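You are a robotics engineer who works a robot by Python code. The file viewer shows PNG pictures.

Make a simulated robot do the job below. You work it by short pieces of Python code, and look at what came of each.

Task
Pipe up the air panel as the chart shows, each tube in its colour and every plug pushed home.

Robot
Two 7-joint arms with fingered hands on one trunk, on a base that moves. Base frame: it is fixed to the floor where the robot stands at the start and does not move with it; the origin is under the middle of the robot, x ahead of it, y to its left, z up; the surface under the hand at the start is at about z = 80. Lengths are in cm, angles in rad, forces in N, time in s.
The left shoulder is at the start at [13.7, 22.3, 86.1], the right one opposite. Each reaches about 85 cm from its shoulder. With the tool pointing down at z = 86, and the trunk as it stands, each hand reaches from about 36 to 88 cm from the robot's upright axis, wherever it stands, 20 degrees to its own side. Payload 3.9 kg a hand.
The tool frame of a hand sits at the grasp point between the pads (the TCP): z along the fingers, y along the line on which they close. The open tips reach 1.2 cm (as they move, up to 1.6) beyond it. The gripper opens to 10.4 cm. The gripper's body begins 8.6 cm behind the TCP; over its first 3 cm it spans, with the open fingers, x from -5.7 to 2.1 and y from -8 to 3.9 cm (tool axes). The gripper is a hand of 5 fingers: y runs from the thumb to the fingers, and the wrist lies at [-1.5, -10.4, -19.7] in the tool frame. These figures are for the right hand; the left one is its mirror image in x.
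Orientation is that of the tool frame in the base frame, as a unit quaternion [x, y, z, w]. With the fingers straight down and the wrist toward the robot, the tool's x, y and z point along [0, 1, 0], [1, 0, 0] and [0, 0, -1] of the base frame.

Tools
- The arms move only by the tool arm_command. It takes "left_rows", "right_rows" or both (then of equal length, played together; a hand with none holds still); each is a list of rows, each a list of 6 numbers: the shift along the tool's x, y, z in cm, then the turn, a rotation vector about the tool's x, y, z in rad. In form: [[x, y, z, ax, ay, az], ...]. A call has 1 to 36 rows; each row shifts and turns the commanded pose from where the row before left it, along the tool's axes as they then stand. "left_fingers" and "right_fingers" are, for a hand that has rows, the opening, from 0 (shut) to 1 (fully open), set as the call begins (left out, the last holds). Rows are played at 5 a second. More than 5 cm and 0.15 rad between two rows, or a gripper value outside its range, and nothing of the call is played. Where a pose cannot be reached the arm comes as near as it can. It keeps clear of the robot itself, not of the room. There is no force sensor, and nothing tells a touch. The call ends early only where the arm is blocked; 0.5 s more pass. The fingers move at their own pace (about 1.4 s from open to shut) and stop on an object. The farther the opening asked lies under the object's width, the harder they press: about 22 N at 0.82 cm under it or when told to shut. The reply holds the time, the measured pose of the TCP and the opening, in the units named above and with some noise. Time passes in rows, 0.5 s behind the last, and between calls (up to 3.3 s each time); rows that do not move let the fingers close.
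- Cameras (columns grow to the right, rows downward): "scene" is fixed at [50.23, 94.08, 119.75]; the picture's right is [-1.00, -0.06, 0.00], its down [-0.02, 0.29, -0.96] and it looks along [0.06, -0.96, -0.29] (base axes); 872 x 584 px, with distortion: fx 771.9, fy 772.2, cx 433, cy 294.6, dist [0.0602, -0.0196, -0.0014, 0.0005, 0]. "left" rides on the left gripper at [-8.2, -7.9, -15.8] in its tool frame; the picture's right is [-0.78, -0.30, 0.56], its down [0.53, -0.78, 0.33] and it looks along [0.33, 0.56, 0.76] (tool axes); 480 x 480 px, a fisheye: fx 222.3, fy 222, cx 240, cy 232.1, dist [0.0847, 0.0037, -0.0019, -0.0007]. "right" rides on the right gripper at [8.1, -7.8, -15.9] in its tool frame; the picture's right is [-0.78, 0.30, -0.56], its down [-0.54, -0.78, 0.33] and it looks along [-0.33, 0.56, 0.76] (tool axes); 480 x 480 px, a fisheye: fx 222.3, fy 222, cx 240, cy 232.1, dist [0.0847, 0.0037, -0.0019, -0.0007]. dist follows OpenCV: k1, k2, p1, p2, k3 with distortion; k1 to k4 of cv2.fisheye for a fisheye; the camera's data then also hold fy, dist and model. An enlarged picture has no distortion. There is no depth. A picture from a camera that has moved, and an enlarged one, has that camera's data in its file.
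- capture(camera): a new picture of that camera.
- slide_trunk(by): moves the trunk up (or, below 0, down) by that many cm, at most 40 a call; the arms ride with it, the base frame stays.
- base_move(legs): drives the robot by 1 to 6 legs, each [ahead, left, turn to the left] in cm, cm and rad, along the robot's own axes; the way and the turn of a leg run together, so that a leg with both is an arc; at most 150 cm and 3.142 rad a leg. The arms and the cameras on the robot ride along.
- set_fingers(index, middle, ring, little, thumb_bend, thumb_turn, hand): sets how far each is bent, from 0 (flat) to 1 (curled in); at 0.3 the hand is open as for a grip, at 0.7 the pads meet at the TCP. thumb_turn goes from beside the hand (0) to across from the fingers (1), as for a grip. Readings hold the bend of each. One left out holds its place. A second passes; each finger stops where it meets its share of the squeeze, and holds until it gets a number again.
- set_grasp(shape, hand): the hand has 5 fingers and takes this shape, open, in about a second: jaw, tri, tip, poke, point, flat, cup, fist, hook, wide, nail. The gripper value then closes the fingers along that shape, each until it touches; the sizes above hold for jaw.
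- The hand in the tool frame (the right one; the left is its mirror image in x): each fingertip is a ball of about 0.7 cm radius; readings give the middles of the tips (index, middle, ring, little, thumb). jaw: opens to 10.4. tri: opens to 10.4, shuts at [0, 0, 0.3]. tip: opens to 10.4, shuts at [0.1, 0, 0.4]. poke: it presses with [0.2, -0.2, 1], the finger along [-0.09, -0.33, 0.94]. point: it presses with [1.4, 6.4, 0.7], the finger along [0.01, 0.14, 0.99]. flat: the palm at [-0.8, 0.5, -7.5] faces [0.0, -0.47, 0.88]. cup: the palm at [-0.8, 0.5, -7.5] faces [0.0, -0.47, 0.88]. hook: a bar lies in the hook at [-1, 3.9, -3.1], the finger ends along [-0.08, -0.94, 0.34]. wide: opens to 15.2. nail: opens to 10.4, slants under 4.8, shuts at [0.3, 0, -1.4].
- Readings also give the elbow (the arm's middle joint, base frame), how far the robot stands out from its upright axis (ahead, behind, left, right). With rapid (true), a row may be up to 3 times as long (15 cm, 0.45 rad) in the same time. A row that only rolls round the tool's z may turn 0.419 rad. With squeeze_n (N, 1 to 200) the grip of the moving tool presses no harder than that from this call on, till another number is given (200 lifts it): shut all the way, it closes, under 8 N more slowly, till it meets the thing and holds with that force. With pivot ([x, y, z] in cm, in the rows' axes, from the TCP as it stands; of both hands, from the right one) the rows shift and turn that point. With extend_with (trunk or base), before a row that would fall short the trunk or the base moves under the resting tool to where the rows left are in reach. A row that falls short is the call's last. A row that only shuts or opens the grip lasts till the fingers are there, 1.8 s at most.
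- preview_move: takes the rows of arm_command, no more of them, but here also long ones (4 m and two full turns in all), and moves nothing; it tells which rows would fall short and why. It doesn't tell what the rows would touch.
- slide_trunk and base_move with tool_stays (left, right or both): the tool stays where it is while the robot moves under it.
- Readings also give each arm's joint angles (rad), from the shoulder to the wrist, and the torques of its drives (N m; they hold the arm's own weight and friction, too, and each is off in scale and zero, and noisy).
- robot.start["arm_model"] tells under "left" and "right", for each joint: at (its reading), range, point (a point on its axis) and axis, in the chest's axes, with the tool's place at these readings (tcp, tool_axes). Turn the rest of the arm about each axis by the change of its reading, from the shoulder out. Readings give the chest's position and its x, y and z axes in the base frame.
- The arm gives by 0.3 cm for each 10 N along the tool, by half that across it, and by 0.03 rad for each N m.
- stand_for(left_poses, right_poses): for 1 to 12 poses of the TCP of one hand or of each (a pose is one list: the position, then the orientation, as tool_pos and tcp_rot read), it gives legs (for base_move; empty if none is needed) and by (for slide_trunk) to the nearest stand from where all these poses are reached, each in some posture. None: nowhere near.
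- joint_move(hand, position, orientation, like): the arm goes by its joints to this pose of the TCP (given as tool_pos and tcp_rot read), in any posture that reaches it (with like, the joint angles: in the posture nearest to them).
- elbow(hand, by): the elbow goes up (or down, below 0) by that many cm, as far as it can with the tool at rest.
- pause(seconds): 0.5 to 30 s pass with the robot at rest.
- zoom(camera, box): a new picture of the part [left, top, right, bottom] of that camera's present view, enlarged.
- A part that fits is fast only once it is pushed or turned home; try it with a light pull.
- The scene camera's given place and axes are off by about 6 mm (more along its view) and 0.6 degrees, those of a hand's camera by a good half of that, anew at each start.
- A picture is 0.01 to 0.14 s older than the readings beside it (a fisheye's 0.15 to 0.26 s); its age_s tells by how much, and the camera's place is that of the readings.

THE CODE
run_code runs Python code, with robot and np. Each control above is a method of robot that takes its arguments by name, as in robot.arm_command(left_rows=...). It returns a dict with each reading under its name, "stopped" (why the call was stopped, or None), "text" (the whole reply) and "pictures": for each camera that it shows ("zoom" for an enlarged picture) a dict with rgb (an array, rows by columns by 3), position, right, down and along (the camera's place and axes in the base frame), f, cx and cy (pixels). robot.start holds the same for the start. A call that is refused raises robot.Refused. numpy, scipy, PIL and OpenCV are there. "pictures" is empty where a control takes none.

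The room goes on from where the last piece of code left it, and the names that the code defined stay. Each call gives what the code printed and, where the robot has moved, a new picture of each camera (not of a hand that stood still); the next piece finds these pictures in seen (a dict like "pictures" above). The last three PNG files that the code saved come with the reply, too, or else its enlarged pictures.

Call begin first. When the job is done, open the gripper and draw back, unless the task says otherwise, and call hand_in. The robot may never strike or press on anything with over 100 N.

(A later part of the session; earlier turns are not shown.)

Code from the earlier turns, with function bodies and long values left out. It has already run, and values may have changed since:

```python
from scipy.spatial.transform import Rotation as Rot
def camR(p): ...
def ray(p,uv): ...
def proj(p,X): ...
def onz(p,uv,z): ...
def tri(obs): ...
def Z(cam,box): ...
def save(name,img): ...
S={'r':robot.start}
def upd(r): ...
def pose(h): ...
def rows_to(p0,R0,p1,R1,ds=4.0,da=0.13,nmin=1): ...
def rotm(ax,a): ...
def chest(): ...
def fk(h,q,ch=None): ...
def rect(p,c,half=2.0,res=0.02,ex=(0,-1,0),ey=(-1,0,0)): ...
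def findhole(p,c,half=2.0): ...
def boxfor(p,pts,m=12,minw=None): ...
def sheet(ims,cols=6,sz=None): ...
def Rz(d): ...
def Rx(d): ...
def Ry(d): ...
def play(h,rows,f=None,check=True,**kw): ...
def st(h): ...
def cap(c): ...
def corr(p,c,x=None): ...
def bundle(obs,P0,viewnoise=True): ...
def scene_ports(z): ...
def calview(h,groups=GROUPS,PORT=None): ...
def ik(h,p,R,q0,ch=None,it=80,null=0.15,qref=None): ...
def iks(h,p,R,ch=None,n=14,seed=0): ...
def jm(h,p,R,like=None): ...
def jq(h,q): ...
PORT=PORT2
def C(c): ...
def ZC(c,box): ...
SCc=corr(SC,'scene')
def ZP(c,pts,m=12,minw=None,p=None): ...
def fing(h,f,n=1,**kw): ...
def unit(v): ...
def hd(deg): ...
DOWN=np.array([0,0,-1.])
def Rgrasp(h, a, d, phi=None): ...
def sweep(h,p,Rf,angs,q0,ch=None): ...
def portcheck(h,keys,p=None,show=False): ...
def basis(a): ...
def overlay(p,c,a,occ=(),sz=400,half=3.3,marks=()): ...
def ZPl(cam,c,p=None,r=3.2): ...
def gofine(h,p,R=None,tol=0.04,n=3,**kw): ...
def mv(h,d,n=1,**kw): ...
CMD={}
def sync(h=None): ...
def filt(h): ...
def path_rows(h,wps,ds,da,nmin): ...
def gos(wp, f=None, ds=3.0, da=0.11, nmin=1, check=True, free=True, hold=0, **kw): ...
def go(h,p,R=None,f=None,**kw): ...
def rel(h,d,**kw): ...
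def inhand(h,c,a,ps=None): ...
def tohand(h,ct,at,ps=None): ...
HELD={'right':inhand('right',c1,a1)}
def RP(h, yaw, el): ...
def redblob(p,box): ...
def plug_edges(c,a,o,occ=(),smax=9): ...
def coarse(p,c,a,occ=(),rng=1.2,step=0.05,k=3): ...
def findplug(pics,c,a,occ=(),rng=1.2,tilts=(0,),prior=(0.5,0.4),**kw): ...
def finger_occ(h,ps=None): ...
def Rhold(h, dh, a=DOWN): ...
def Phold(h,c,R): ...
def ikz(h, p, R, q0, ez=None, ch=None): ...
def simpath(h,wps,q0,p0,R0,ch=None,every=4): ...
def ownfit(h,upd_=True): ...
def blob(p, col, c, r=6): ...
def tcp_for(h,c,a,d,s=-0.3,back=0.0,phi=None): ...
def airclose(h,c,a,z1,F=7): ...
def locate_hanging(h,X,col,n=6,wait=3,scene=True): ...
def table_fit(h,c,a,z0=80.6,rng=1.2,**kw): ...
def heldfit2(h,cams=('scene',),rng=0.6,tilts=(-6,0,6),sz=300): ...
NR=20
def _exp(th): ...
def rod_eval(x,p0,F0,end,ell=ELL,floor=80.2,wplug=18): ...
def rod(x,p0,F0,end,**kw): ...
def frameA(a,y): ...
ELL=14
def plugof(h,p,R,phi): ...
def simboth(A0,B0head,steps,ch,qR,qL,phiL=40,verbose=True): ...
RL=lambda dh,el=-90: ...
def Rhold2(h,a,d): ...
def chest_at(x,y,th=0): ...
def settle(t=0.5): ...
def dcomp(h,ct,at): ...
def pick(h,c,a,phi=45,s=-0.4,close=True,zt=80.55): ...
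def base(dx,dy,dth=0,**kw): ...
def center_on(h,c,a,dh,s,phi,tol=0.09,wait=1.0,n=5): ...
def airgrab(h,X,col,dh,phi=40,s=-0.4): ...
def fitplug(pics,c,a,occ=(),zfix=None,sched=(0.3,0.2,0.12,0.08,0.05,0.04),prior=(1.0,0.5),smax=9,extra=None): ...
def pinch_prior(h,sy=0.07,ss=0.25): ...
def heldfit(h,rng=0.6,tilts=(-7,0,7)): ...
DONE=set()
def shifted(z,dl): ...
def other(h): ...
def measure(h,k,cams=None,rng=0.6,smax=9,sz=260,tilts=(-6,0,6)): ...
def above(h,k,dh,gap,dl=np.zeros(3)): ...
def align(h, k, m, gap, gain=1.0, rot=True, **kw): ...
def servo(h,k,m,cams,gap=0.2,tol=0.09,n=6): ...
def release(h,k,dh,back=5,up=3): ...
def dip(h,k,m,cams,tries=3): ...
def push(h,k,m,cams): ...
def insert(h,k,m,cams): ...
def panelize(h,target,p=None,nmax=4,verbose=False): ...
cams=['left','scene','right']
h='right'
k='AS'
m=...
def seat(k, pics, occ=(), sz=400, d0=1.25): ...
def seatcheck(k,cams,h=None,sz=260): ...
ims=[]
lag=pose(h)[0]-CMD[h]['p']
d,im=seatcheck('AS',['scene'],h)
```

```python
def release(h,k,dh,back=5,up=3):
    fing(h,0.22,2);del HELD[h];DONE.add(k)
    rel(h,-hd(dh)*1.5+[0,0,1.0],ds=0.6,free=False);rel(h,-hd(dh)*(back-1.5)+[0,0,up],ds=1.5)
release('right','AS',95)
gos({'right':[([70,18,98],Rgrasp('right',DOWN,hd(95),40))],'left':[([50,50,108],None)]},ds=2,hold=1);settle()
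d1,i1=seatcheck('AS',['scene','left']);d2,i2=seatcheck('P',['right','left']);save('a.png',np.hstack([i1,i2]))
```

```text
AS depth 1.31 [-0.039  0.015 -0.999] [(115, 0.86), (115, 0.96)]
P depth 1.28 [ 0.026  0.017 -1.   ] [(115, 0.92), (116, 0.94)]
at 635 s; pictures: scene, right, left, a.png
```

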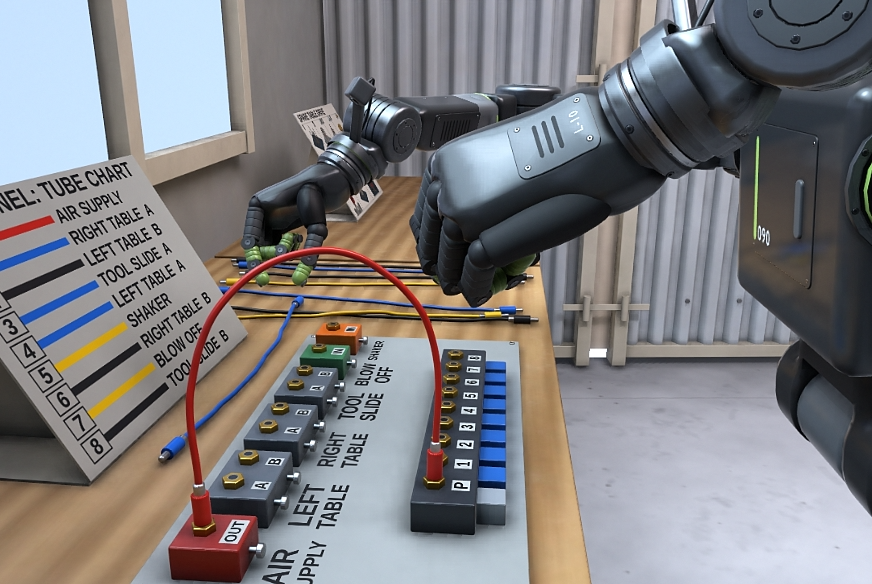

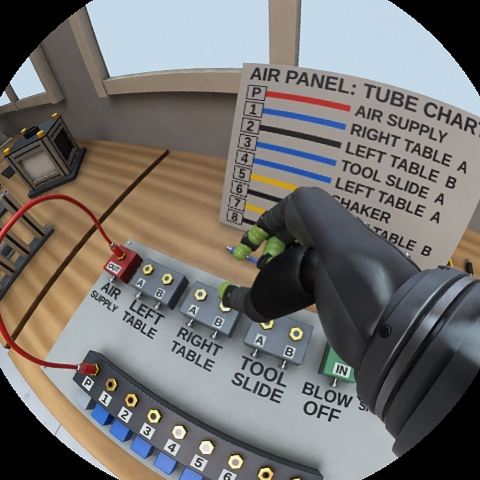

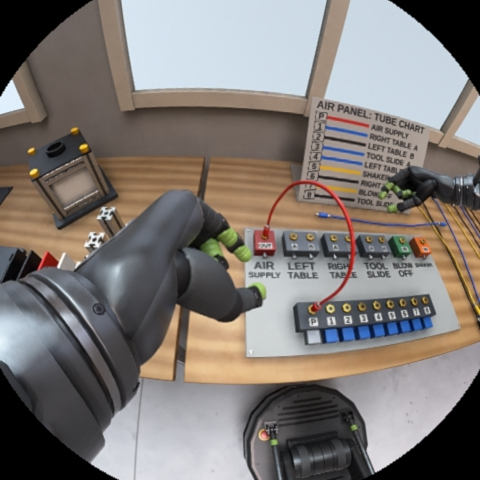

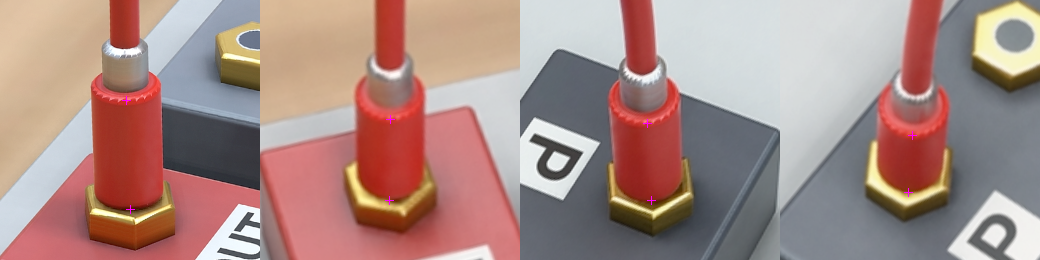

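```python
HS=np.array([(0,-1.2,0.3,.85),(0,-1.8,-0.8,.9),(0,-2.4,-1.9,1.0),(0.2,-3.1,-3.3,1.0),(0.3,-3.8,-4.7,1.2),(0.3,-4,-7.5,1.7),(0.1,1.15,0.45,.8),(0.2,2.2,-1,.9),(0.4,3.3,-3.3,1),(0.5,3.3,-5.5,1),(0.6,3.2,-7.8,1.1),(-1,2.5,-3.4,1),(-1,0.3,-3.3,.9),(-2.6,2.2,-4.2,1),(-4.2,1.8,-5.1,1),(-2.6,-0.3,-4.8,1),(-4,-0.5,-5.8,1),(-1.7,0,-9.5,3.8),(-1.5,-4,-12,4),(-1.5,-7.5,-16,3.8),(-1.5,-10.4,-19.7,4.2),(8.8,-8.6,-17.2,2.4),(5,-9,-18,1.3)])
def spheres(h,p,R,P):
    L=HS.copy()
    if h=='left':L[:,0]*=-1
    out=[np.r_[p+R@l[:3],l[3]] for l in L]
    out+=[np.r_[P[5]+(P[3]-P[5])*t,5 if t<0.8 else 6.5] for t in np.linspace(0,1,8)]+[np.r_[P[3]+(P[1]-P[3])*t,5] for t in(0.25,0.5)]
    return np.array(out)
SN=['th']*6+['ix']*5+['curl']*6+['palm']*3+['wrist','cam','brk']+['fore']*7+['elbow','up','up']
JOB=[('P','AS','red'),('4','LA','blue'),('2','LB','black'),('1','RA','blue'),('6','RB','black'),('3','TA','blue'),('8','TB','black'),('7','BO','yellow'),('5','SH','yellow')]
def arch(k1,k2):
    A=PORT[k2]+[0,0,3.5];B=PORT[k1]+[0,0,3.5];u=unit(B-A);n=np.cross([0,0,1],u);F0=frameA(DOWN,n);x=np.zeros((NR+1,3));x[:,1]=np.pi/(NR+1)
    x,P,T=rod(x.ravel(),A,F0,(B,Rot.from_rotvec(n*np.pi).as_matrix()@F0,0.5),ell=ELL)
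    P=P[:-1];t=np.linspace(0,NR,80);P=np.c_[[np.interp(t,np.arange(NR+1),P[:,i]) for i in range(3)]].T
    pl=[np.r_[PORT[k]+[0,0,z],0.7 if z<2.7 else 0.46] for k in(k1,k2) for z in np.arange(0.2,3.5,0.4)]
    return np.vstack([np.c_[P,np.full(80,0.28)],pl])
ARCH={j[0]:arch(j[0],j[1]) for j in JOB}
print({k:round(v[:,2].max(),1) for k,v in ARCH.items()})
def clear(sp,keys):
    best=(99,'','')
    for k in keys:
        A=ARCH[k];D=np.linalg.norm(sp[:,None,:3]-A[None,:,:3],axis=2)-sp[:,None,3]-A[None,:,3];i=np.unravel_index(D.argmin(),D.shape)
        if D[i]<best[0]: best=(round(float(D[i]),1),SN[i[0]],k)
    return best
QL0=[1.6,0.6,-1.4,2.0,0.8,-1.3,2.2];QR0=[1.5,0.6,-1.4,1.5,1.6,-0.6,0.8]
for i,(km,kd,col) in enumerate(JOB[1:],1):
    prev=[j[0] for j in JOB[:i]];by=round((PORT[km][1]+PORT[kd][1])/2-8);ch=chest_at(10,by);print(km,kd,'base y',by)
    for h,k,hs,q0 in(('left',km,(-30,-15,0),QL0),('right',kd,(100,115,130),QR0)):
        s=''
        for dh in hs:
            p,R=tcp_for(h,PORT[k]+[0,0,1.3],DOWN,hd(dh),s=-0.45,phi=45);q,err,mg,P=ik(h,p,R,q0,ch,null=0.05)
            s+=f" | {dh}: err {err:.1f} mg {mg:.2f} {clear(spheres(h,p,R,P),prev)}"
        print('  ',h,s)
```

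```text
{'P': np.float64(105.7), '4': np.float64(104.3), '2': np.float64(105.9), '1': np.float64(105.9), '6': np.float64(105.5), '3': np.float64(105.7), '8': np.float64(105.8), '7': np.float64(105.9), '5': np.float64(103.3)}
4 LA base y 20
   left  | -30: err 8.2 mg 0.00 (6.2, 'fore', 'P') | -15: err 22.9 mg 0.00 (4.7, 'fore', 'P') | 0: err 36.9 mg 0.00 (5.1, 'elbow', 'P')
   right  | 100: err 0.0 mg 0.57 (5.2, 'ix', 'P') | 115: err 0.0 mg 0.47 (4.9, 'ix', 'P') | 130: err 0.0 mg 0.20 (4.6, 'ix', 'P')
2 LB base y 21
   left  | -30: err 6.3 mg 0.00 (2.0, 'ix', 'P') | -15: err 20.9 mg 0.00 (2.8, 'ix', 'P') | 0: err 38.2 mg 0.00 (3.5, 'th', '4')
   right  | 100: err 0.0 mg 0.71 (1.3, 'cam', '4') | 115: err 0.0 mg 0.61 (2.3, 'ix', '4') | 130: err 0.0 mg 0.41 (2.0, 'ix', '4')
1 RA base y 20
   left  | -30: err 1.1 mg 0.00 (-0.7, 'ix', 'P') | -15: err 17.0 mg 0.00 (-0.2, 'ix', 'P') | 0: err 35.7 mg 0.00 (0.3, 'ix', 'P')
   right  | 100: err 0.0 mg 0.84 (4.6, 'ix', '2') | 115: err 0.0 mg 0.74 (4.3, 'ix', '2') | 130: err 0.0 mg 0.56 (4.0, 'ix', '2')
6 RB base y 8
   left  | -30: err 7.3 mg 0.00 (2.1, 'ix', '4') | -15: err 23.1 mg 0.00 (2.8, 'ix', '4') | 0: err 40.0 mg 0.00 (3.7, 'ix', '4')
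   right  | 100: err 0.0 mg 0.65 (2.6, 'ix', '1') | 115: err 0.0 mg 0.56 (2.3, 'ix', '1') | 130: err 0.0 mg 0.35 (2.0, 'ix', '1')
3 TA base y 11
   left  | -30: err 0.1 mg 0.00 (-0.7, 'ix', '2') | -15: err 16.1 mg 0.00 (-0.2, 'ix', '2') | 0: err 35.4 mg 0.00 (0.3, 'ix', '2')
   right  | 100: err 0.0 mg 0.89 (4.6, 'ix', '6') | 115: err 0.0 mg 0.78 (4.3, 'ix', '6') | 130: err 0.0 mg 0.60 (4.0, 'ix', '6')
8 TB base y -1
   left  | -30: err 9.1 mg 0.00 (2.0, 'ix', '6') | -15: err 23.3 mg 0.00 (2.7, 'elbow', '2') | 0: err 41.3 mg 0.00 (3.7, 'ix', '6')
   right  | 100: err 0.0 mg 0.70 (2.6, 'ix', '3') | 115: err 0.0 mg 0.61 (2.3, 'ix', '3') | 130: err 0.0 mg 0.42 (2.0, 'ix', '3')
7 BO base y -2
   left  | -30: err 2.3 mg 0.00 (-0.7, 'ix', '6') | -15: err 19.6 mg 0.00 (-0.2, 'ix', '6') | 0: err 39.4 mg 0.00 (0.2, 'ix', '6')
   right  | 100: err 0.0 mg 0.86 (5.7, 'ix', '8') | 115: err 0.0 mg 0.76 (5.4, 'ix', '8') | 130: err 0.0 mg 0.59 (5.1, 'ix', '8')
5 SH base y -3
   left  | -30: err 0.0 mg 0.00 (-0.7, 'ix', '4') | -15: err 9.7 mg 0.00 (-0.2, 'ix', '4') | 0: err 27.2 mg 0.00 (0.2, 'ix', '4')
   right  | 100: err 0.0 mg 1.03 (6.8, 'ix', '7') | 115: err 0.0 mg 0.91 (6.5, 'ix', '7') | 130: err 0.0 mg 0.74 (6.2, 'ix', '7')
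at 635 s; pictures: none, as the robot has not moved
```

```python
k='3';p,R=tcp_for('left',PORT[k]+[0,0,1.3],DOWN,hd(-3),s=-0.45,phi=42)
for b in[(10,11,0),(0,11,0),(-5,11,0),(-10,5,0),(-5,-5,0),(0,-10,0),(-5,20,0),(0,5,0.3),(5,-5,0.3),(5,-12,0.5),(10,-15,0.5),(5,-20,0.5),(10,-20,0.8)]:
    ch=chest_at(*b);q,err,mg,P=ik('left',p,R,QL0,ch,null=0.05);print(b,q.round(2),round(err,1),round(mg,2),P[3].round(0))
ch=chest_at(8,11,0)
for o in iks('left',p,R,ch,n=20): print(o[0].round(2),round(o[1],2),o[2][3].round(0))
```

```text
(10, 11, 0) [ 1.22  0.33 -1.54  2.28  0.42 -2.01  3.  ] 29.9 0.0 [42. 42. 97.]
(0, 11, 0) [ 1.37  0.37 -1.57  1.89  0.49 -2.01  3.  ] 7.1 0.0 [ 34.  44. 101.]
(-5, 11, 0) [ 1.22  0.32 -1.34  1.7   0.25 -2.01  2.78] 3.0 0.0 [28. 42. 97.]
(-10, 5, 0) [ 1.13  0.4  -1.15  1.59  0.12 -1.9   2.56] 0.0 0.11 [21. 39. 95.]
(-5, -5, 0) [ 1.06  0.74 -1.13  1.89  0.21 -1.85  2.59] 0.0 0.15 [20. 38. 97.]
(0, -10, 0) [ 1.01  0.97 -1.13  2.09  0.27 -1.81  2.65] 0.0 0.19 [20. 39. 99.]
(-5, 20, 0) [ 1.35  0.07 -1.5   1.47  0.4  -2.01  2.93] 2.8 0.0 [ 30.  43. 100.]
(0, 5, 0.3) [ 1.08  0.16 -1.24  1.72  0.02 -1.98  2.5 ] 0.0 0.02 [22. 39. 93.]
(5, -5, 0.3) [ 1.03  0.5  -1.19  2.01  0.09 -1.94  2.5 ] 0.0 0.07 [21. 38. 93.]
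(5, -12, 0.5) [ 1.11  0.44 -1.22  1.84  0.16 -1.68  2.38] 0.0 0.33 [15. 33. 95.]
(10, -15, 0.5) [ 1.07  0.62 -1.21  2.02  0.18 -1.68  2.4 ] 0.0 0.33 [15. 33. 95.]
(5, -20, 0.5) [ 1.14  0.6  -1.2   1.78  0.25 -1.49  2.32] 0.0 0.52 [11. 28. 97.]
(10, -20, 0.8) [ 1.17  0.34 -1.27  1.69  0.24 -1.41  2.22] 0.0 0.6 [10. 25. 96.]
[ 2.02  0.09 -2.28  2.13 -1.94  1.7   0.67] 0.28 [ 43.  35. 121.]
[ 2.05  0.07 -2.3   2.13  1.22 -1.67 -2.46] 0.26 [ 43.  35. 121.]
[ 0.21 -0.29 -0.56  2.13 -1.15 -1.8   1.72] 0.11 [17. 23. 80.]
[ 0.2  -0.31 -0.55  2.13  1.98  1.78 -1.43] 0.09 [17. 23. 80.]
at 635 s; pictures: none, as the robot has not moved
```

```python
def bpose(): return np.array(S['r']['robot x, y, heading'])
def stand(x,y,th=0,**kw):
    bx,by,bt=bpose();dth=(th-bt);d=np.array([x-bx,y-by,0])
    v=Rz(-np.degrees(bt+dth/2))@d
    if abs(dth)>1e-3: v=v*(dth/2)/np.sin(dth/2)
    base(v[0],v[1],dth,**kw)
def W(p,R=None):
    bx,by,bt=bpose();Rb=Rz(np.degrees(bt));q=np.array([bx,by,0])+Rb@np.array(p,float)
    return q if R is None else (q,Rb@R)
LPARK=([43,24,117],Rgrasp('left',DOWN,hd(-65),40))
gos({'left':[([48,50,117],None),W(*LPARK)],'right':[([66,2,102],RP('right',-80,-30)),([64,2,100],RP('right',-85,0))]},ds=2.5);st('left');st('right')
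stand(19,-5,0)
pr=C('right');X=onz(SCc,(297,302),80.7);print(X)
zs=ZPl('scene',X);b=blob(zs,'blue',X);c,a,ql=findplug([zs],onz(zs,proj(zs,b),80.6),hd(-97),tilts=(-10,0,10),prior=(0.3,0.3));print(c,a,ql)
save('a.png',overlay(zs,c,a)['rgb'])
```

```text
left [ 53.35  41.76 117.12] z [ 0.274 -0.582 -0.766] y [0.905 0.425 0.001] w 2.23 q [1.871, 1.292, -1.028, 2.197, 1.496, -1.419, 1.63]
right [ 63.79   1.85 100.01] z [ 0.06  -0.704 -0.708] y [0.997 0.082 0.003] w 2.26 q [2.094, 0.342, -1.99, 1.801, 1.059, -1.698, 1.051]
base [18.91, -4.89, 0.001] []
[ 79.383 -26.296  80.7  ]
[ 79.641 -27.69   80.219] [-0.083 -0.996 -0.027] [(125, 0.94)]
at 642 s; pictures: scene, right, left, a.png
```

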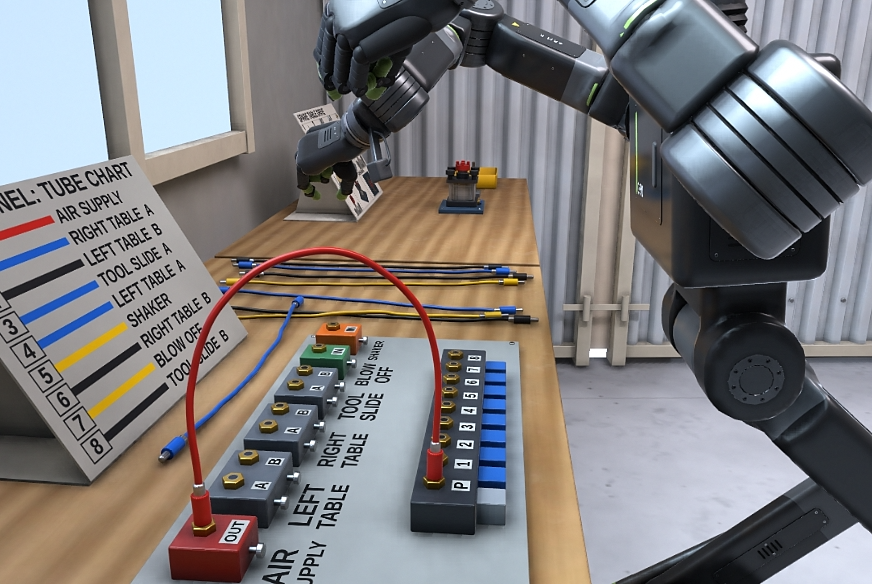

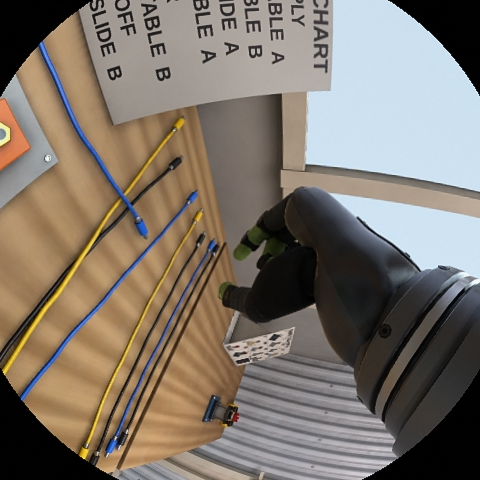

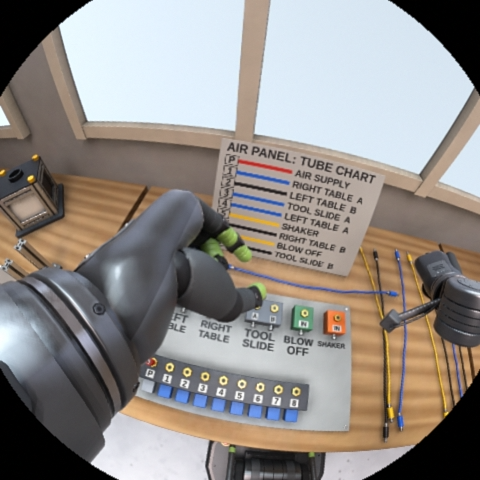

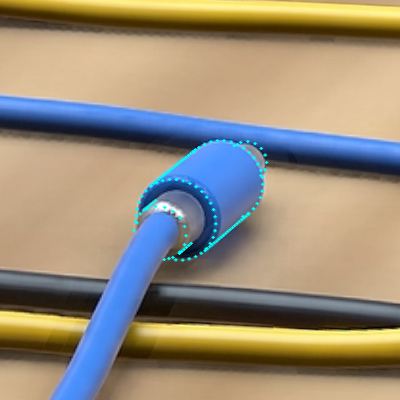

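```python
zr=ZPl('right',onz(pr,(142,228),80.6),pr);c,a,ql=findplug([zr,zs],onz(pr,(142,228),80.6),hd(-95),tilts=(-10,0,10));print(c,a,ql)
p,R=tcp_for('right',c,unit([a[0],a[1],0]),DOWN,back=8,phi=47);go('right',p,R,f=0.21,ds=2);st('right')
pick('right',np.array([c[0],c[1],80.6]),unit([a[0],a[1],0]),phi=47,zt=80.58)
```

```text
[ 79.423 -26.724  80.525] [-0.076 -0.997 -0.03 ] [(140, 0.94), (127, 0.91)]
right [ 79.49 -26.13  88.71] z [-0.054 -0.678 -0.733] y [ 0.997 -0.074 -0.004] w 2.26 q [1.868, 0.328, -2.08, 1.461, 0.93, -1.532, 1.061]
hover [ 79.24  -26.424  80.717] [-0.046 -0.997 -0.069] [(125, 0.95)]
down [0.02  0.029 0.04 ] [-0.421 -0.274  0.731] [(94, 0.9)] {'off': -0.11, 's': -0.56, 'phi': 45.4, 'sep': 3.85}
down [-0.28  -0.021  0.13 ] [-0.209  0.063  0.778] [(102, 0.93)] {'off': 0.07, 's': -0.43, 'phi': 45.0, 'sep': 3.6}
right 653.6 [0.03 0.07 0.71] [-0.72  0.02  0.69] [(88, 0.88)] {'off': 0.19, 's': -0.22, 'phi': 46.0, 'sep': 2.38}
at 654 s; pictures: scene, right, a.png
```

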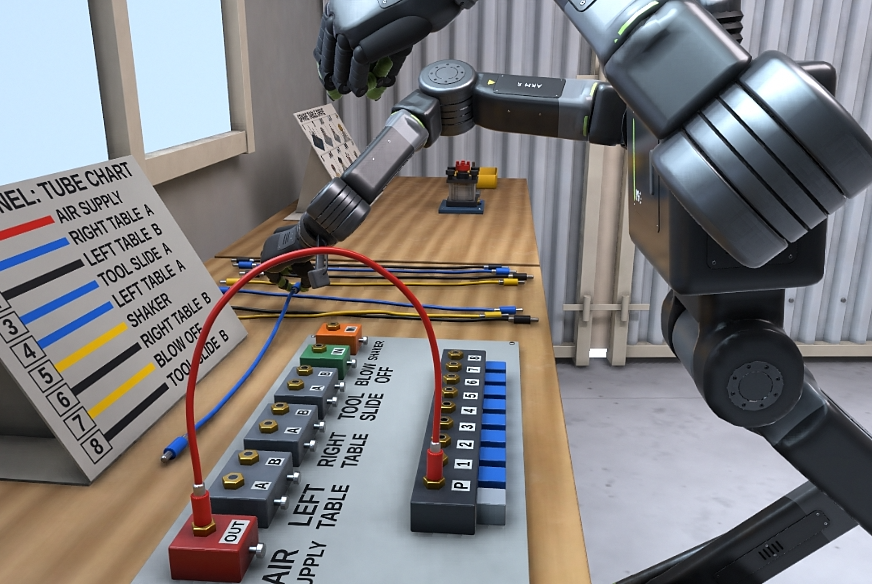

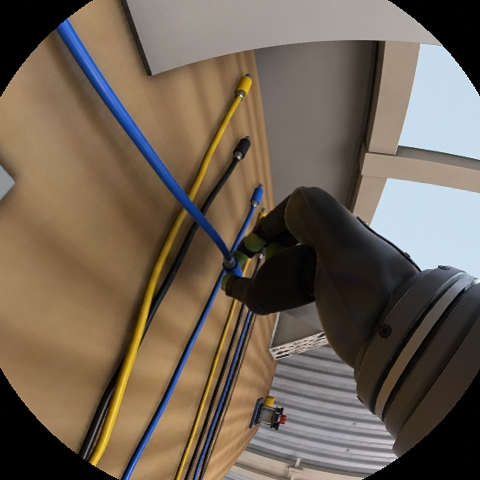

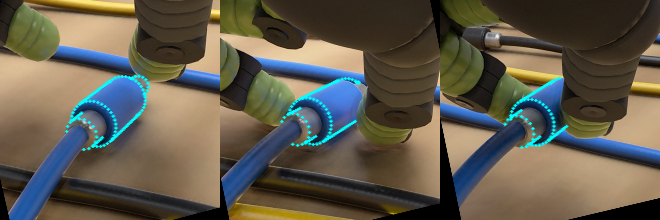

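```python
gos({'right':[([78,-24,98],RP('right',-80,18)),([76,-20,115],RP('right',-55,45))]},ds=1.5,da=0.08);st('right')
gos({'right':[([74,-16,130],RP('right',-35,62)),([73,-15,143],RP('right',-30,68))]},ds=1.5,da=0.08,hold=1);st('right')
stand(9,-25,0)
def ready_left(X,dh=-80):
    p,R=tcp_for('left',X,DOWN,hd(dh),back=12,phi=40)
    gos({'left':[(p+[0,0,1],R)]},f={'left':0.27},hold=1);st('left')
X=W([52,-8.5,93.4]);print(X);ready_left(X);upd(robot.pause(seconds=15))
save('a.png',heldfit('right')[0])
```

```text
right [ 75.95 -20.04 114.93] z [ 0.575 -0.818  0.008] y [0.818 0.575 0.001] w 0.6 q [2.44, 0.265, -2.241, 1.984, 0.63, -1.58, 0.579]
right [ 72.78 -14.96 143.14] z [ 0.795 -0.46   0.395] y [0.5   0.866 0.001] w 0.45 q [2.644, 0.546, -1.862, 1.874, 0.496, -1.072, -0.103]
base [9.1, -25.44, 0.001] []
[ 61.108 -33.888  93.4  ]
left [ 59.02 -21.83  94.97] z [ 0.11  -0.633 -0.766] y [ 0.984  0.175 -0.004] w 2.74 q [1.454, 0.778, -1.37, 2.131, 0.77, -1.079, 1.888]
right 683.5 [ 0.1  -0.02  0.91] [-0.73 -0.04  0.69] [(86, 0.71)] {'off': 0.39, 's': -0.29, 'phi': 46.7, 'sep': 2.32}
at 684 s; pictures: scene, right, left, a.png
```

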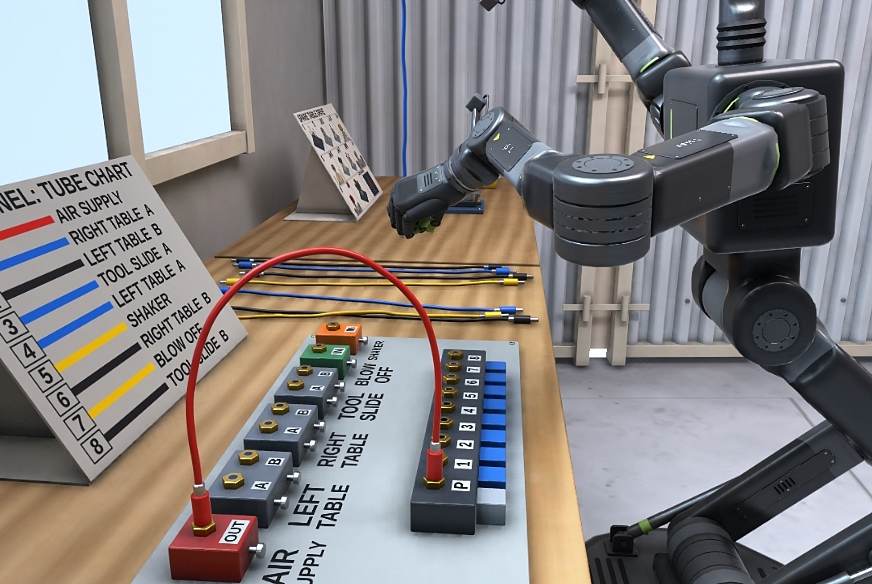

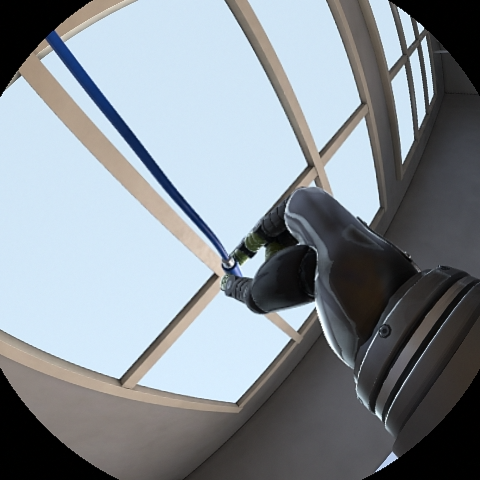

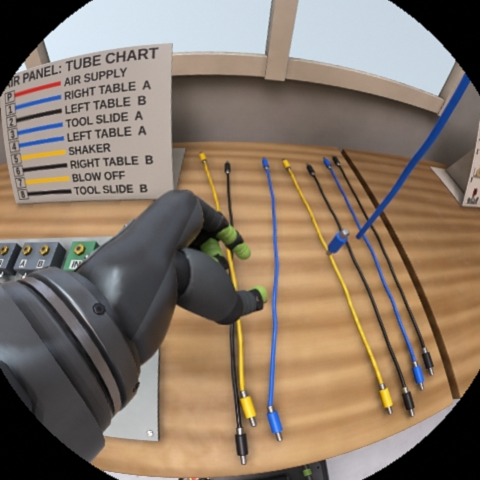

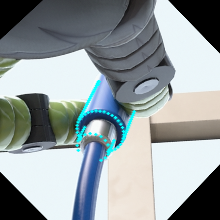

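```python
def locate_hanging(h,X,col,n=10,wait=3,scene=False):
    c=None
    for i in range(n):
        cs=[]
        for j in range(2):
            z=ZPl(h,X,r=5);b=blob(z,col,X)
            if b is None: b=X
            c,a,ql=findplug([z],b,DOWN,rng=0.8 if b is not X else 3.0,prior=(0.6,0.2));cs.append((c,ql[0][0]*ql[0][1]));settle(0.5)
        mv_=np.linalg.norm((cs[0][0]-cs[1][0])[:2]);print(S['r']['t'],c.round(2),'moving %.2f'%mv_,ql)
        if mv_<0.12 and min(cs[0][1],cs[1][1])>85: return c,a,z
        settle(wait)
    save('a.png',overlay(z,c,a,half=5)['rgb']);raise RuntimeError('not still or not found')
airgrab('left',X,'blue',-80)
```

```text
687.9 [ 61.4  -34.54  93.2 ] moving 0.04 [(136, 0.96)]
near [ 61.713 -34.719  93.069] [(129, 0.97)]
off d,y,z -0.06 0.27 0.08 moving 0.01 [(125, 0.98)]
off d,y,z 0.01 0.27 -0.04 moving 0.09 [(125, 0.98)]
off d,y,z 0.02 -0.1 -0.09 moving 0.01 [(115, 0.95)]
left 701.2 [ 0.35 -0.05  0.17] [ 0.73 -0.17  0.66] [(37, 0.7)] {'off': -0.46, 's': -0.12, 'phi': 48.1, 'sep': 0.79}
right 701.2 [0.01 0.11 0.73] [-0.75 -0.06  0.66] [(79, 0.77)] {'off': 0.21, 's': -0.22, 'phi': 48.9, 'sep': 2.19}
at 701 s; pictures: scene, left, a.png
```

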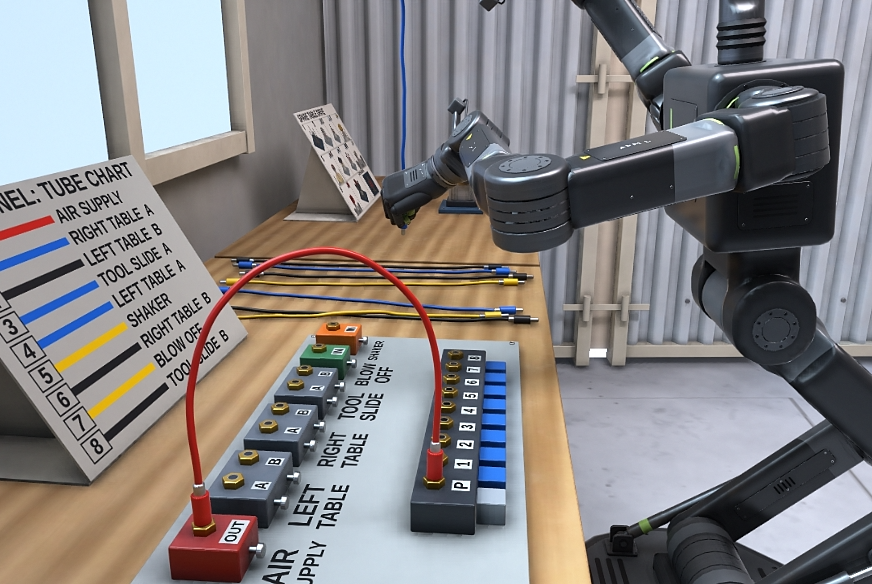

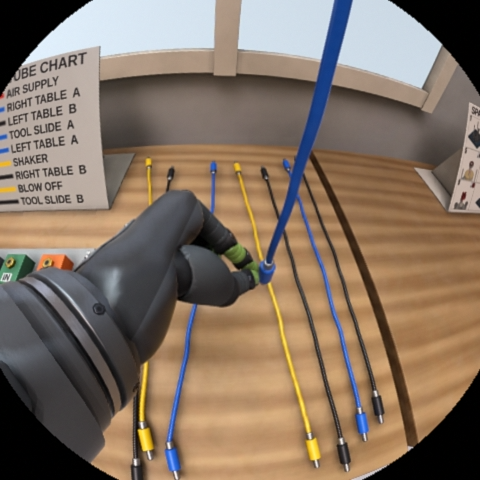

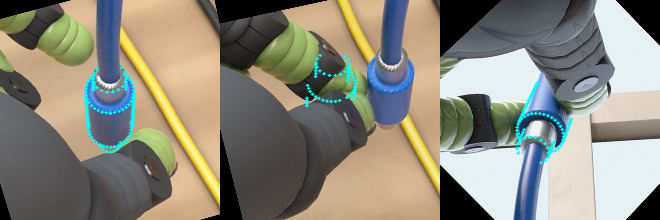

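```python
HELD.pop('left',None)
def center_on(h,c,a,dh,s,phi,tol=0.09,wait=1.0,n=6,bias=-0.06):
    p,R=tcp_for(h,c,a,hd(dh),s=s,phi=phi,back=2.5);go(h,p,R,f=0.3,ds=1.5,hold=1);settle();a0=a;cs=c.copy()
    z=ZPl(h,c);c,a,ql=findplug([z],c,a,finger_occ(h),rng=1.0,prior=(0.4,0.1));print('near',c,ql)
    if ql[0][0]*ql[0][1]<90 or np.linalg.norm(c-cs)>1.3: return c,a,z,False
    p,R=tcp_for(h,c,a0,hd(dh),s=s,phi=phi,back=bias);go(h,p,R,ds=0.8,hold=1);cs=c.copy();narrow=False
    for i in range(n):
        settle(wait);occ=finger_occ(h)
        z=ZPl(h,c);c1,a1,ql=findplug([z],c,a,occ,rng=0.8,prior=(0.2,0.1))
        settle(0.5);z=ZPl(h,c);c,a,ql=findplug([z],c1,a1,occ,rng=0.5,prior=(0.2,0.1))
        p,R=tcp_for(h,c,a0,hd(dh),s=s,phi=phi,back=bias);e=p-pose(h)[0];ed,ey=e@hd(dh),e@hd(dh+90);sw=np.linalg.norm((c-c1)[:2]);ft=S['r'][h+'_fingertips']
        print('off d,y,z',round(ed,2),round(ey,2),round(e[2],2),'moving',round(sw,2),ql,ft[0],ft[4])
        if ql[0][0]*ql[0][1]<80 or np.linalg.norm(c-cs)>1.1: return c,a,z,False
        if narrow and abs(ed)<tol and abs(ey)<0.2 and abs(e[2])<0.25 and sw<0.08: return c,a,z,True
        f=None
        if not narrow and abs(ey)<0.35: f=0.2;narrow=True
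        if sw<0.15 and (abs(ed)>=tol or abs(ey)>=0.15 or abs(e[2])>=0.25): go(h,CMD[h]['p']+0.75*e,f=f,ds=0.7,hold=1)
        elif f: fing(h,f,1)
    return c,a,z,False
def airgrab(h,X,col,dh,phi=40,s=-0.4):
    c,a,z=locate_hanging(h,np.array(X,float),col)
    assert np.linalg.norm(c-X)<5
    c,a,z1,ok=center_on(h,c,a,dh,s,phi)
    if not ok: save('a.png',overlay(z1,c,a)['rgb']);print('NOT closed');return False
    fing(h,0,3,squeeze_n=5);HELD[h]=inhand(h,c,a);ims=[overlay(z1,c,a,sz=220)['rgb'],heldfit(h)[0]];dc=dcomp(h,*HELD[h])
    ok=dc['sep']>2.15 and abs(dc['off'])<0.28
    if ok: fing(h,0,2,squeeze_n=200);ims+=[heldfit(k)[0] for k in(h,other(h))];dc=dcomp(h,*HELD[h]);ok=dc['sep']>2.0 and abs(dc['off'])<0.32
    print('GRIP',ok);save('a.png',np.hstack(ims));return ok
fing('left',0.3,1);rel('left',-hd(-80)*5,ds=1.5);settle(8)
X=np.array([61.6,-34.7,93.1]);airgrab('left',X,'blue',-80)
```

```text
713.2 [ 62.12 -34.8   92.93] moving 0.00 [(129, 0.95)]
near [ 61.969 -35.031  92.871] [(124, 0.95)]
off d,y,z -0.21 0.24 -0.03 moving 0.0 [(125, 0.98)] [-0.07, 2.23, 0.41] [0.01, -2.44, 0.23]
off d,y,z 0.1 0.11 0.07 moving 0.06 [(111, 0.97)] [0.01, 1.74, 0.37] [0.0, -1.84, 0.35]
off d,y,z -0.12 0.09 -0.03 moving 0.0 [(106, 0.99)] [0.01, 1.74, 0.37] [0.0, -1.84, 0.35]
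off d,y,z -0.1 0.16 -0.09 moving 0.02 [(106, 0.98)] [0.01, 1.74, 0.37] [0.0, -1.84, 0.35]
off d,y,z -0.07 -0.16 0.0 moving 0.01 [(97, 0.98)] [0.01, 1.74, 0.37] [0.0, -1.84, 0.35]
left 728.9 [0.25 0.01 0.64] [0.63 0.03 0.77] [(88, 0.98)] {'off': -0.09, 's': -0.36, 'phi': 39.4, 'sep': 2.53}
left 729.8 [0.28 0.1  0.69] [0.63 0.05 0.78] [(87, 0.91)] {'off': -0.09, 's': -0.42, 'phi': 38.8, 'sep': 2.31}
right 729.8 [0.04 0.   0.78] [-0.74 -0.01  0.68] [(82, 0.7)] {'off': 0.26, 's': -0.25, 'phi': 47.4, 'sep': 2.3}
GRIP True
at 730 s; pictures: scene, left, a.png
```

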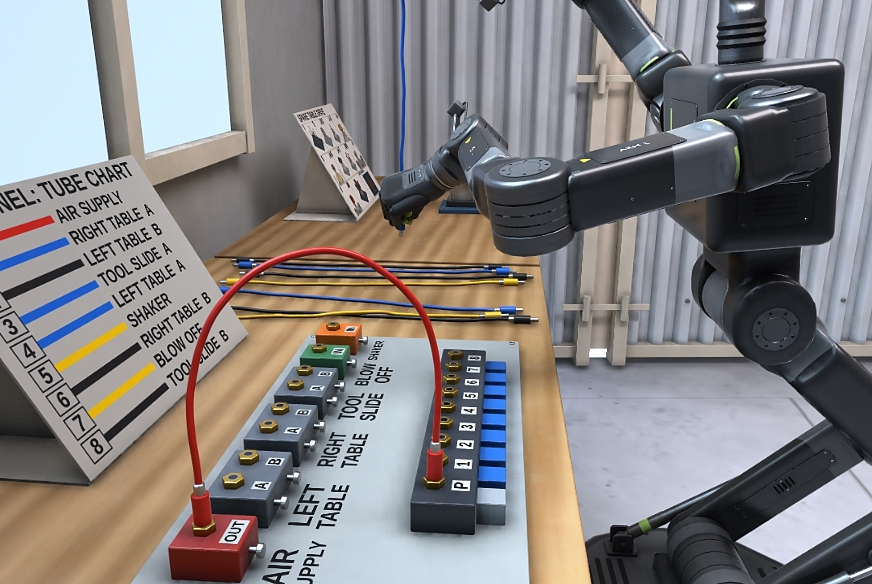

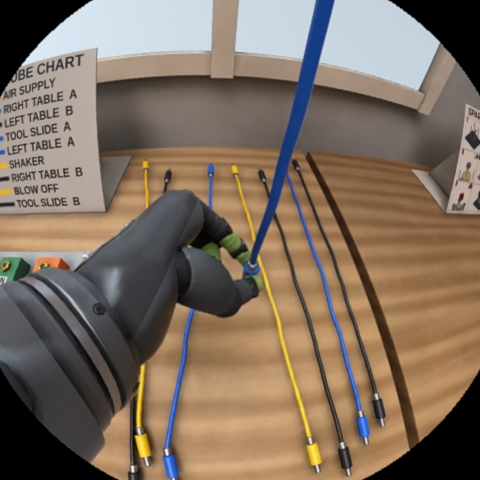

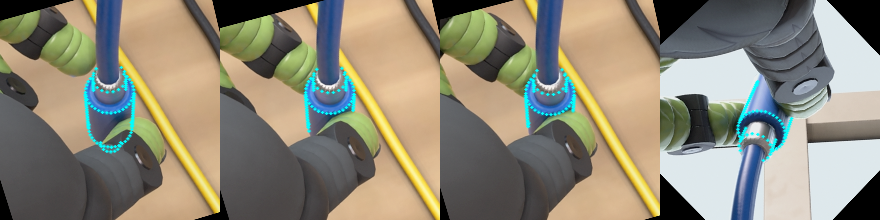

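```python
def yawb(): return np.degrees(bpose()[2])
def form_arch():
    y=yawb()
    gos({'right':[(W([57.6,-18.7,134]),RP('right',y-50,20))],'left':[(W([52,-0.7,98]),Rhold('left',y-82))]},ds=1.5,da=0.08)
    gos({'right':[(W([60,-17.7,122]),RP('right',y-65,-35))],'left':[(W([53,5.3,106]),None)]},ds=1.5,da=0.08)
    gos({'right':[(W([64,-10,113]),Rhold('right',y+92))],'left':[(W([54,10,113]),Rhold('left',y-70))]},ds=1.5,da=0.08,hold=1);settle()
    st('right');st('left')
form_arch();ims=[heldfit('right')[0],heldfit('left')[0]]
stand(6,PORT['4'][1]-36,0.5);st('right');st('left')
save('a.png',np.hstack(ims))
```

```text
right [ 72.99 -35.57 113.04] z [-0.018  0.735 -0.677] y [0.999 0.036 0.013] w 0.58 q [1.934, 0.714, -1.546, 1.339, 1.906, -0.817, 0.843]
left [ 63.37 -15.42 112.94] z [ 0.171 -0.605 -0.778] y [ 0.939  0.34  -0.058] w 1.0 q [1.81, 0.775, -1.187, 1.881, 1.244, -1.36, 1.714]
right 740.7 [ 0.15 -0.01  0.89] [-0.77 -0.01  0.64] [(86, 0.97)] {'off': 0.43, 's': -0.23, 'phi': 50.3, 'sep': 2.3}
left 740.7 [ 0.11 -0.04  0.72] [ 0.59 -0.04  0.81] [(78, 0.91)] {'off': 0.05, 's': -0.34, 'phi': 36.2, 'sep': 2.19}
base [5.95, -16.1, 0.505] []
right [ 66.81   5.68 113.01] z [-0.373  0.637 -0.674] y [0.856 0.517 0.014] w 0.59 q [1.93, 0.716, -1.545, 1.342, 1.906, -0.81, 0.843]
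left [ 48.56  18.55 112.86] z [ 0.443 -0.443 -0.78 ] y [ 0.658  0.751 -0.053] w 1.0 q [1.812, 0.775, -1.189, 1.883, 1.241, -1.36, 1.714]
at 744 s; pictures: scene, right, left, a.png
```

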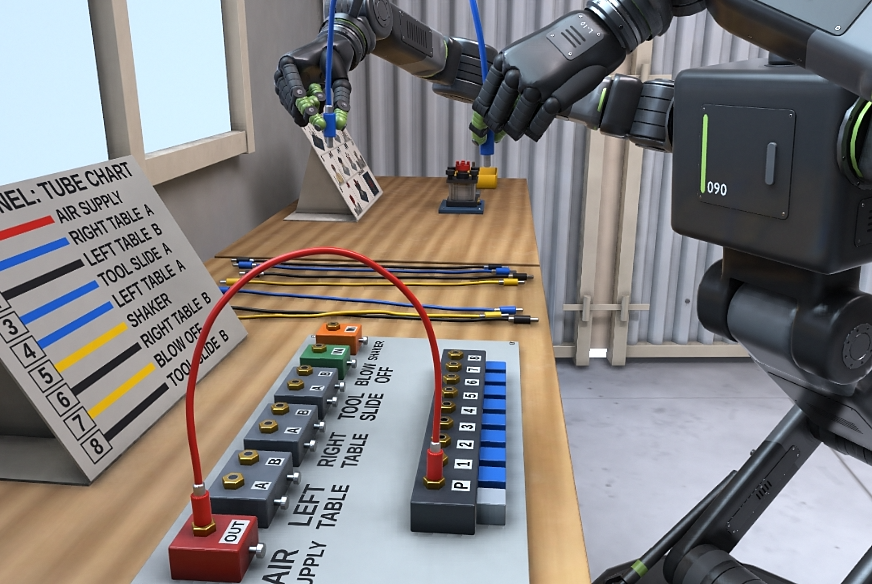

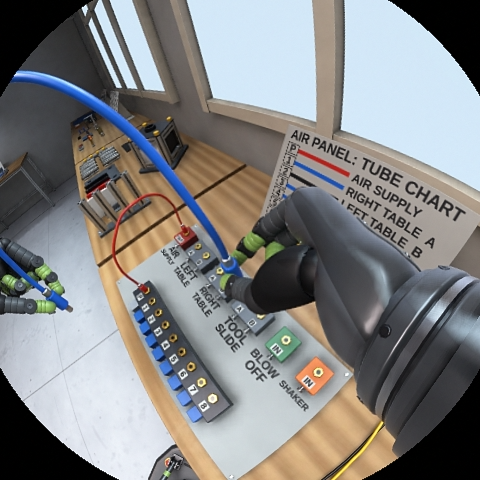

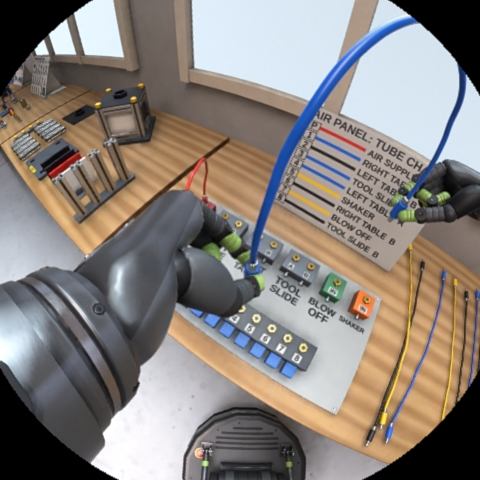

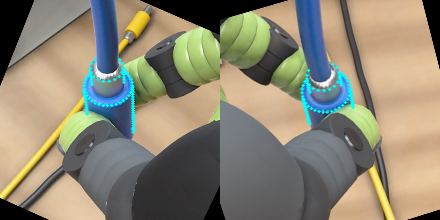

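```python
def push(h,k,m,cams):
    depth=lambda m:PORT[k][2]-m['tip'][2]
    step=1.3-depth(m)+0.8
    for i in range(4):
        rel(h,[0,0,-step],ds=0.17,hold=2,free=False);settle();lag=pose(h)[0]-CMD[h]['p']
        d,im=seatcheck(k,[c for c in cams if c!=h],h);print('   lag',lag.round(2))
        if (d>1.24 and lag[2]>0.5) or lag[2]>1.0: break
        step=0.3
    rel(h,[0,0,max(lag[2]-0.05,0)],ds=0.3,hold=1,free=False)
    m['im']=im;return m,d>1.22
def hover(h,k,dh,pre,otherwp,cams):
    p,R=above(h,k,dh,1.5);wp={h:[(np.array(q,float),R if r is None else r) for q,r in pre]+[(p,R)]}
    if otherwp: wp[other(h)]=otherwp
    gos(wp,ds=1.5,da=0.09,hold=2);settle();st('left');st('right')
    m=measure(h,k,cams,sz=300);save('a.png',m['im']);return m
k='4';yp=PORT[k][1]
m=hover('left',k,-3,[([48.5,yp,102],Rhold('left',-20)),([49.5,yp,92],None)],[([69,12,106],Rhold('right',115)),([69,16,97],None)],['right','left'])
```

```text
left [52.11 19.43 89.25] z [ 0.59   0.003 -0.807] y [0.048 0.998 0.039] w 1.01 q [1.485, 0.478, -1.571, 1.862, 0.501, -1.696, 2.566]
right [69.13 15.89 96.96] z [-0.32   0.701 -0.638] y [0.907 0.422 0.008] w 0.59 q [1.67, 0.461, -1.662, 1.134, 1.712, -0.449, 0.984]
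748.9 tip-port [0.02 0.06 1.49] axis [ 0.006  0.018 -1.   ] [(108, 0.96), (71, 0.87)] {'off': 0.07, 's': -0.35, 'phi': 35.8, 'sep': 2.19}
at 749 s; pictures: scene, right, left, a.png
```

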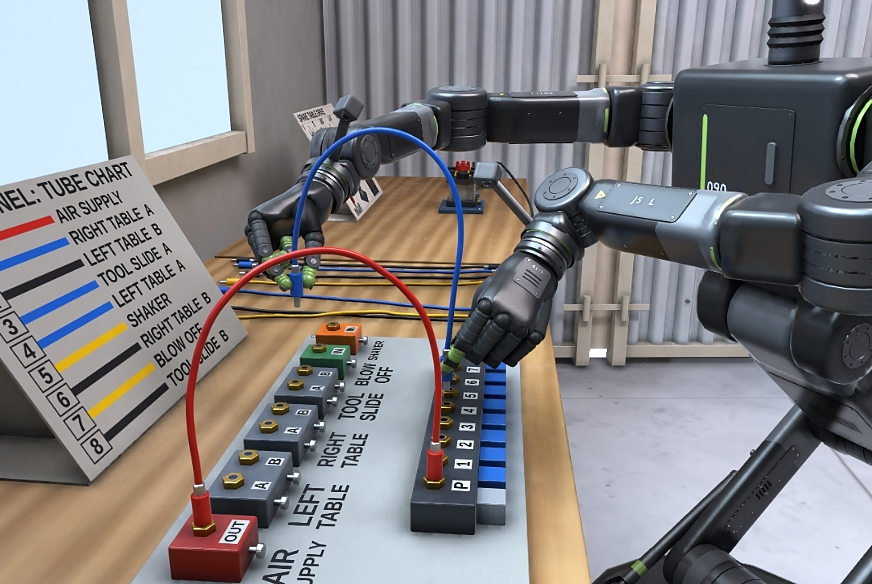

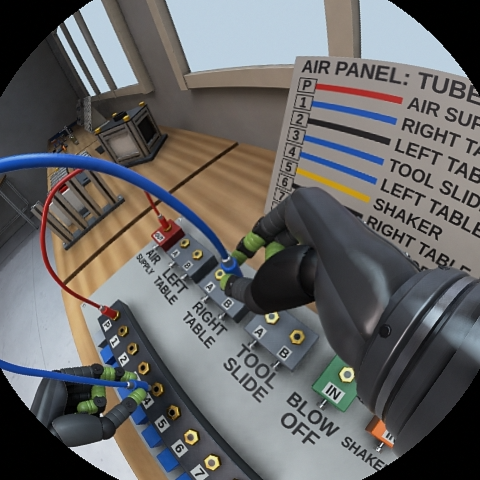

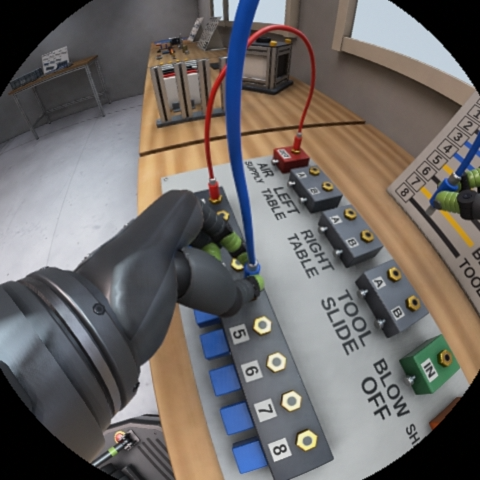

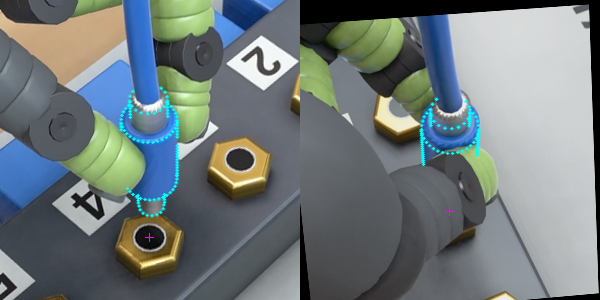

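```python
m,ok=insert('left','4',m,['right','left'])
im=heldfit('right')[0];save('b.png',im)
```

```text
reached within [ 0.03 -0.02  0.01]
750.6 tip-port [-0.07 -0.01  0.35] axis [ 0.01  0.02 -1.  ] [(105, 0.97), (72, 0.85)] {'off': -0.04, 's': -0.4, 'phi': 35.6, 'sep': 2.19}
752.8 tip-port [ 0.02 -0.   -0.24] axis [ 0.025  0.039 -0.999] [(92, 0.98), (83, 0.83)] {'off': 0.07, 's': -0.29, 'phi': 34.8, 'sep': 2.19}
4 depth 1.42 [ 0.008  0.009 -1.   ] [(85, 0.98)]
   lag [-0.01  0.09  0.9 ]
HOME
right 756.9 [0.01 0.03 0.47] [-0.8  -0.05  0.6 ] [(86, 0.95)] {'off': 0.02, 's': -0.06, 'phi': 53.1, 'sep': 2.3}
at 757 s; pictures: scene, left, a.png, b.png
```

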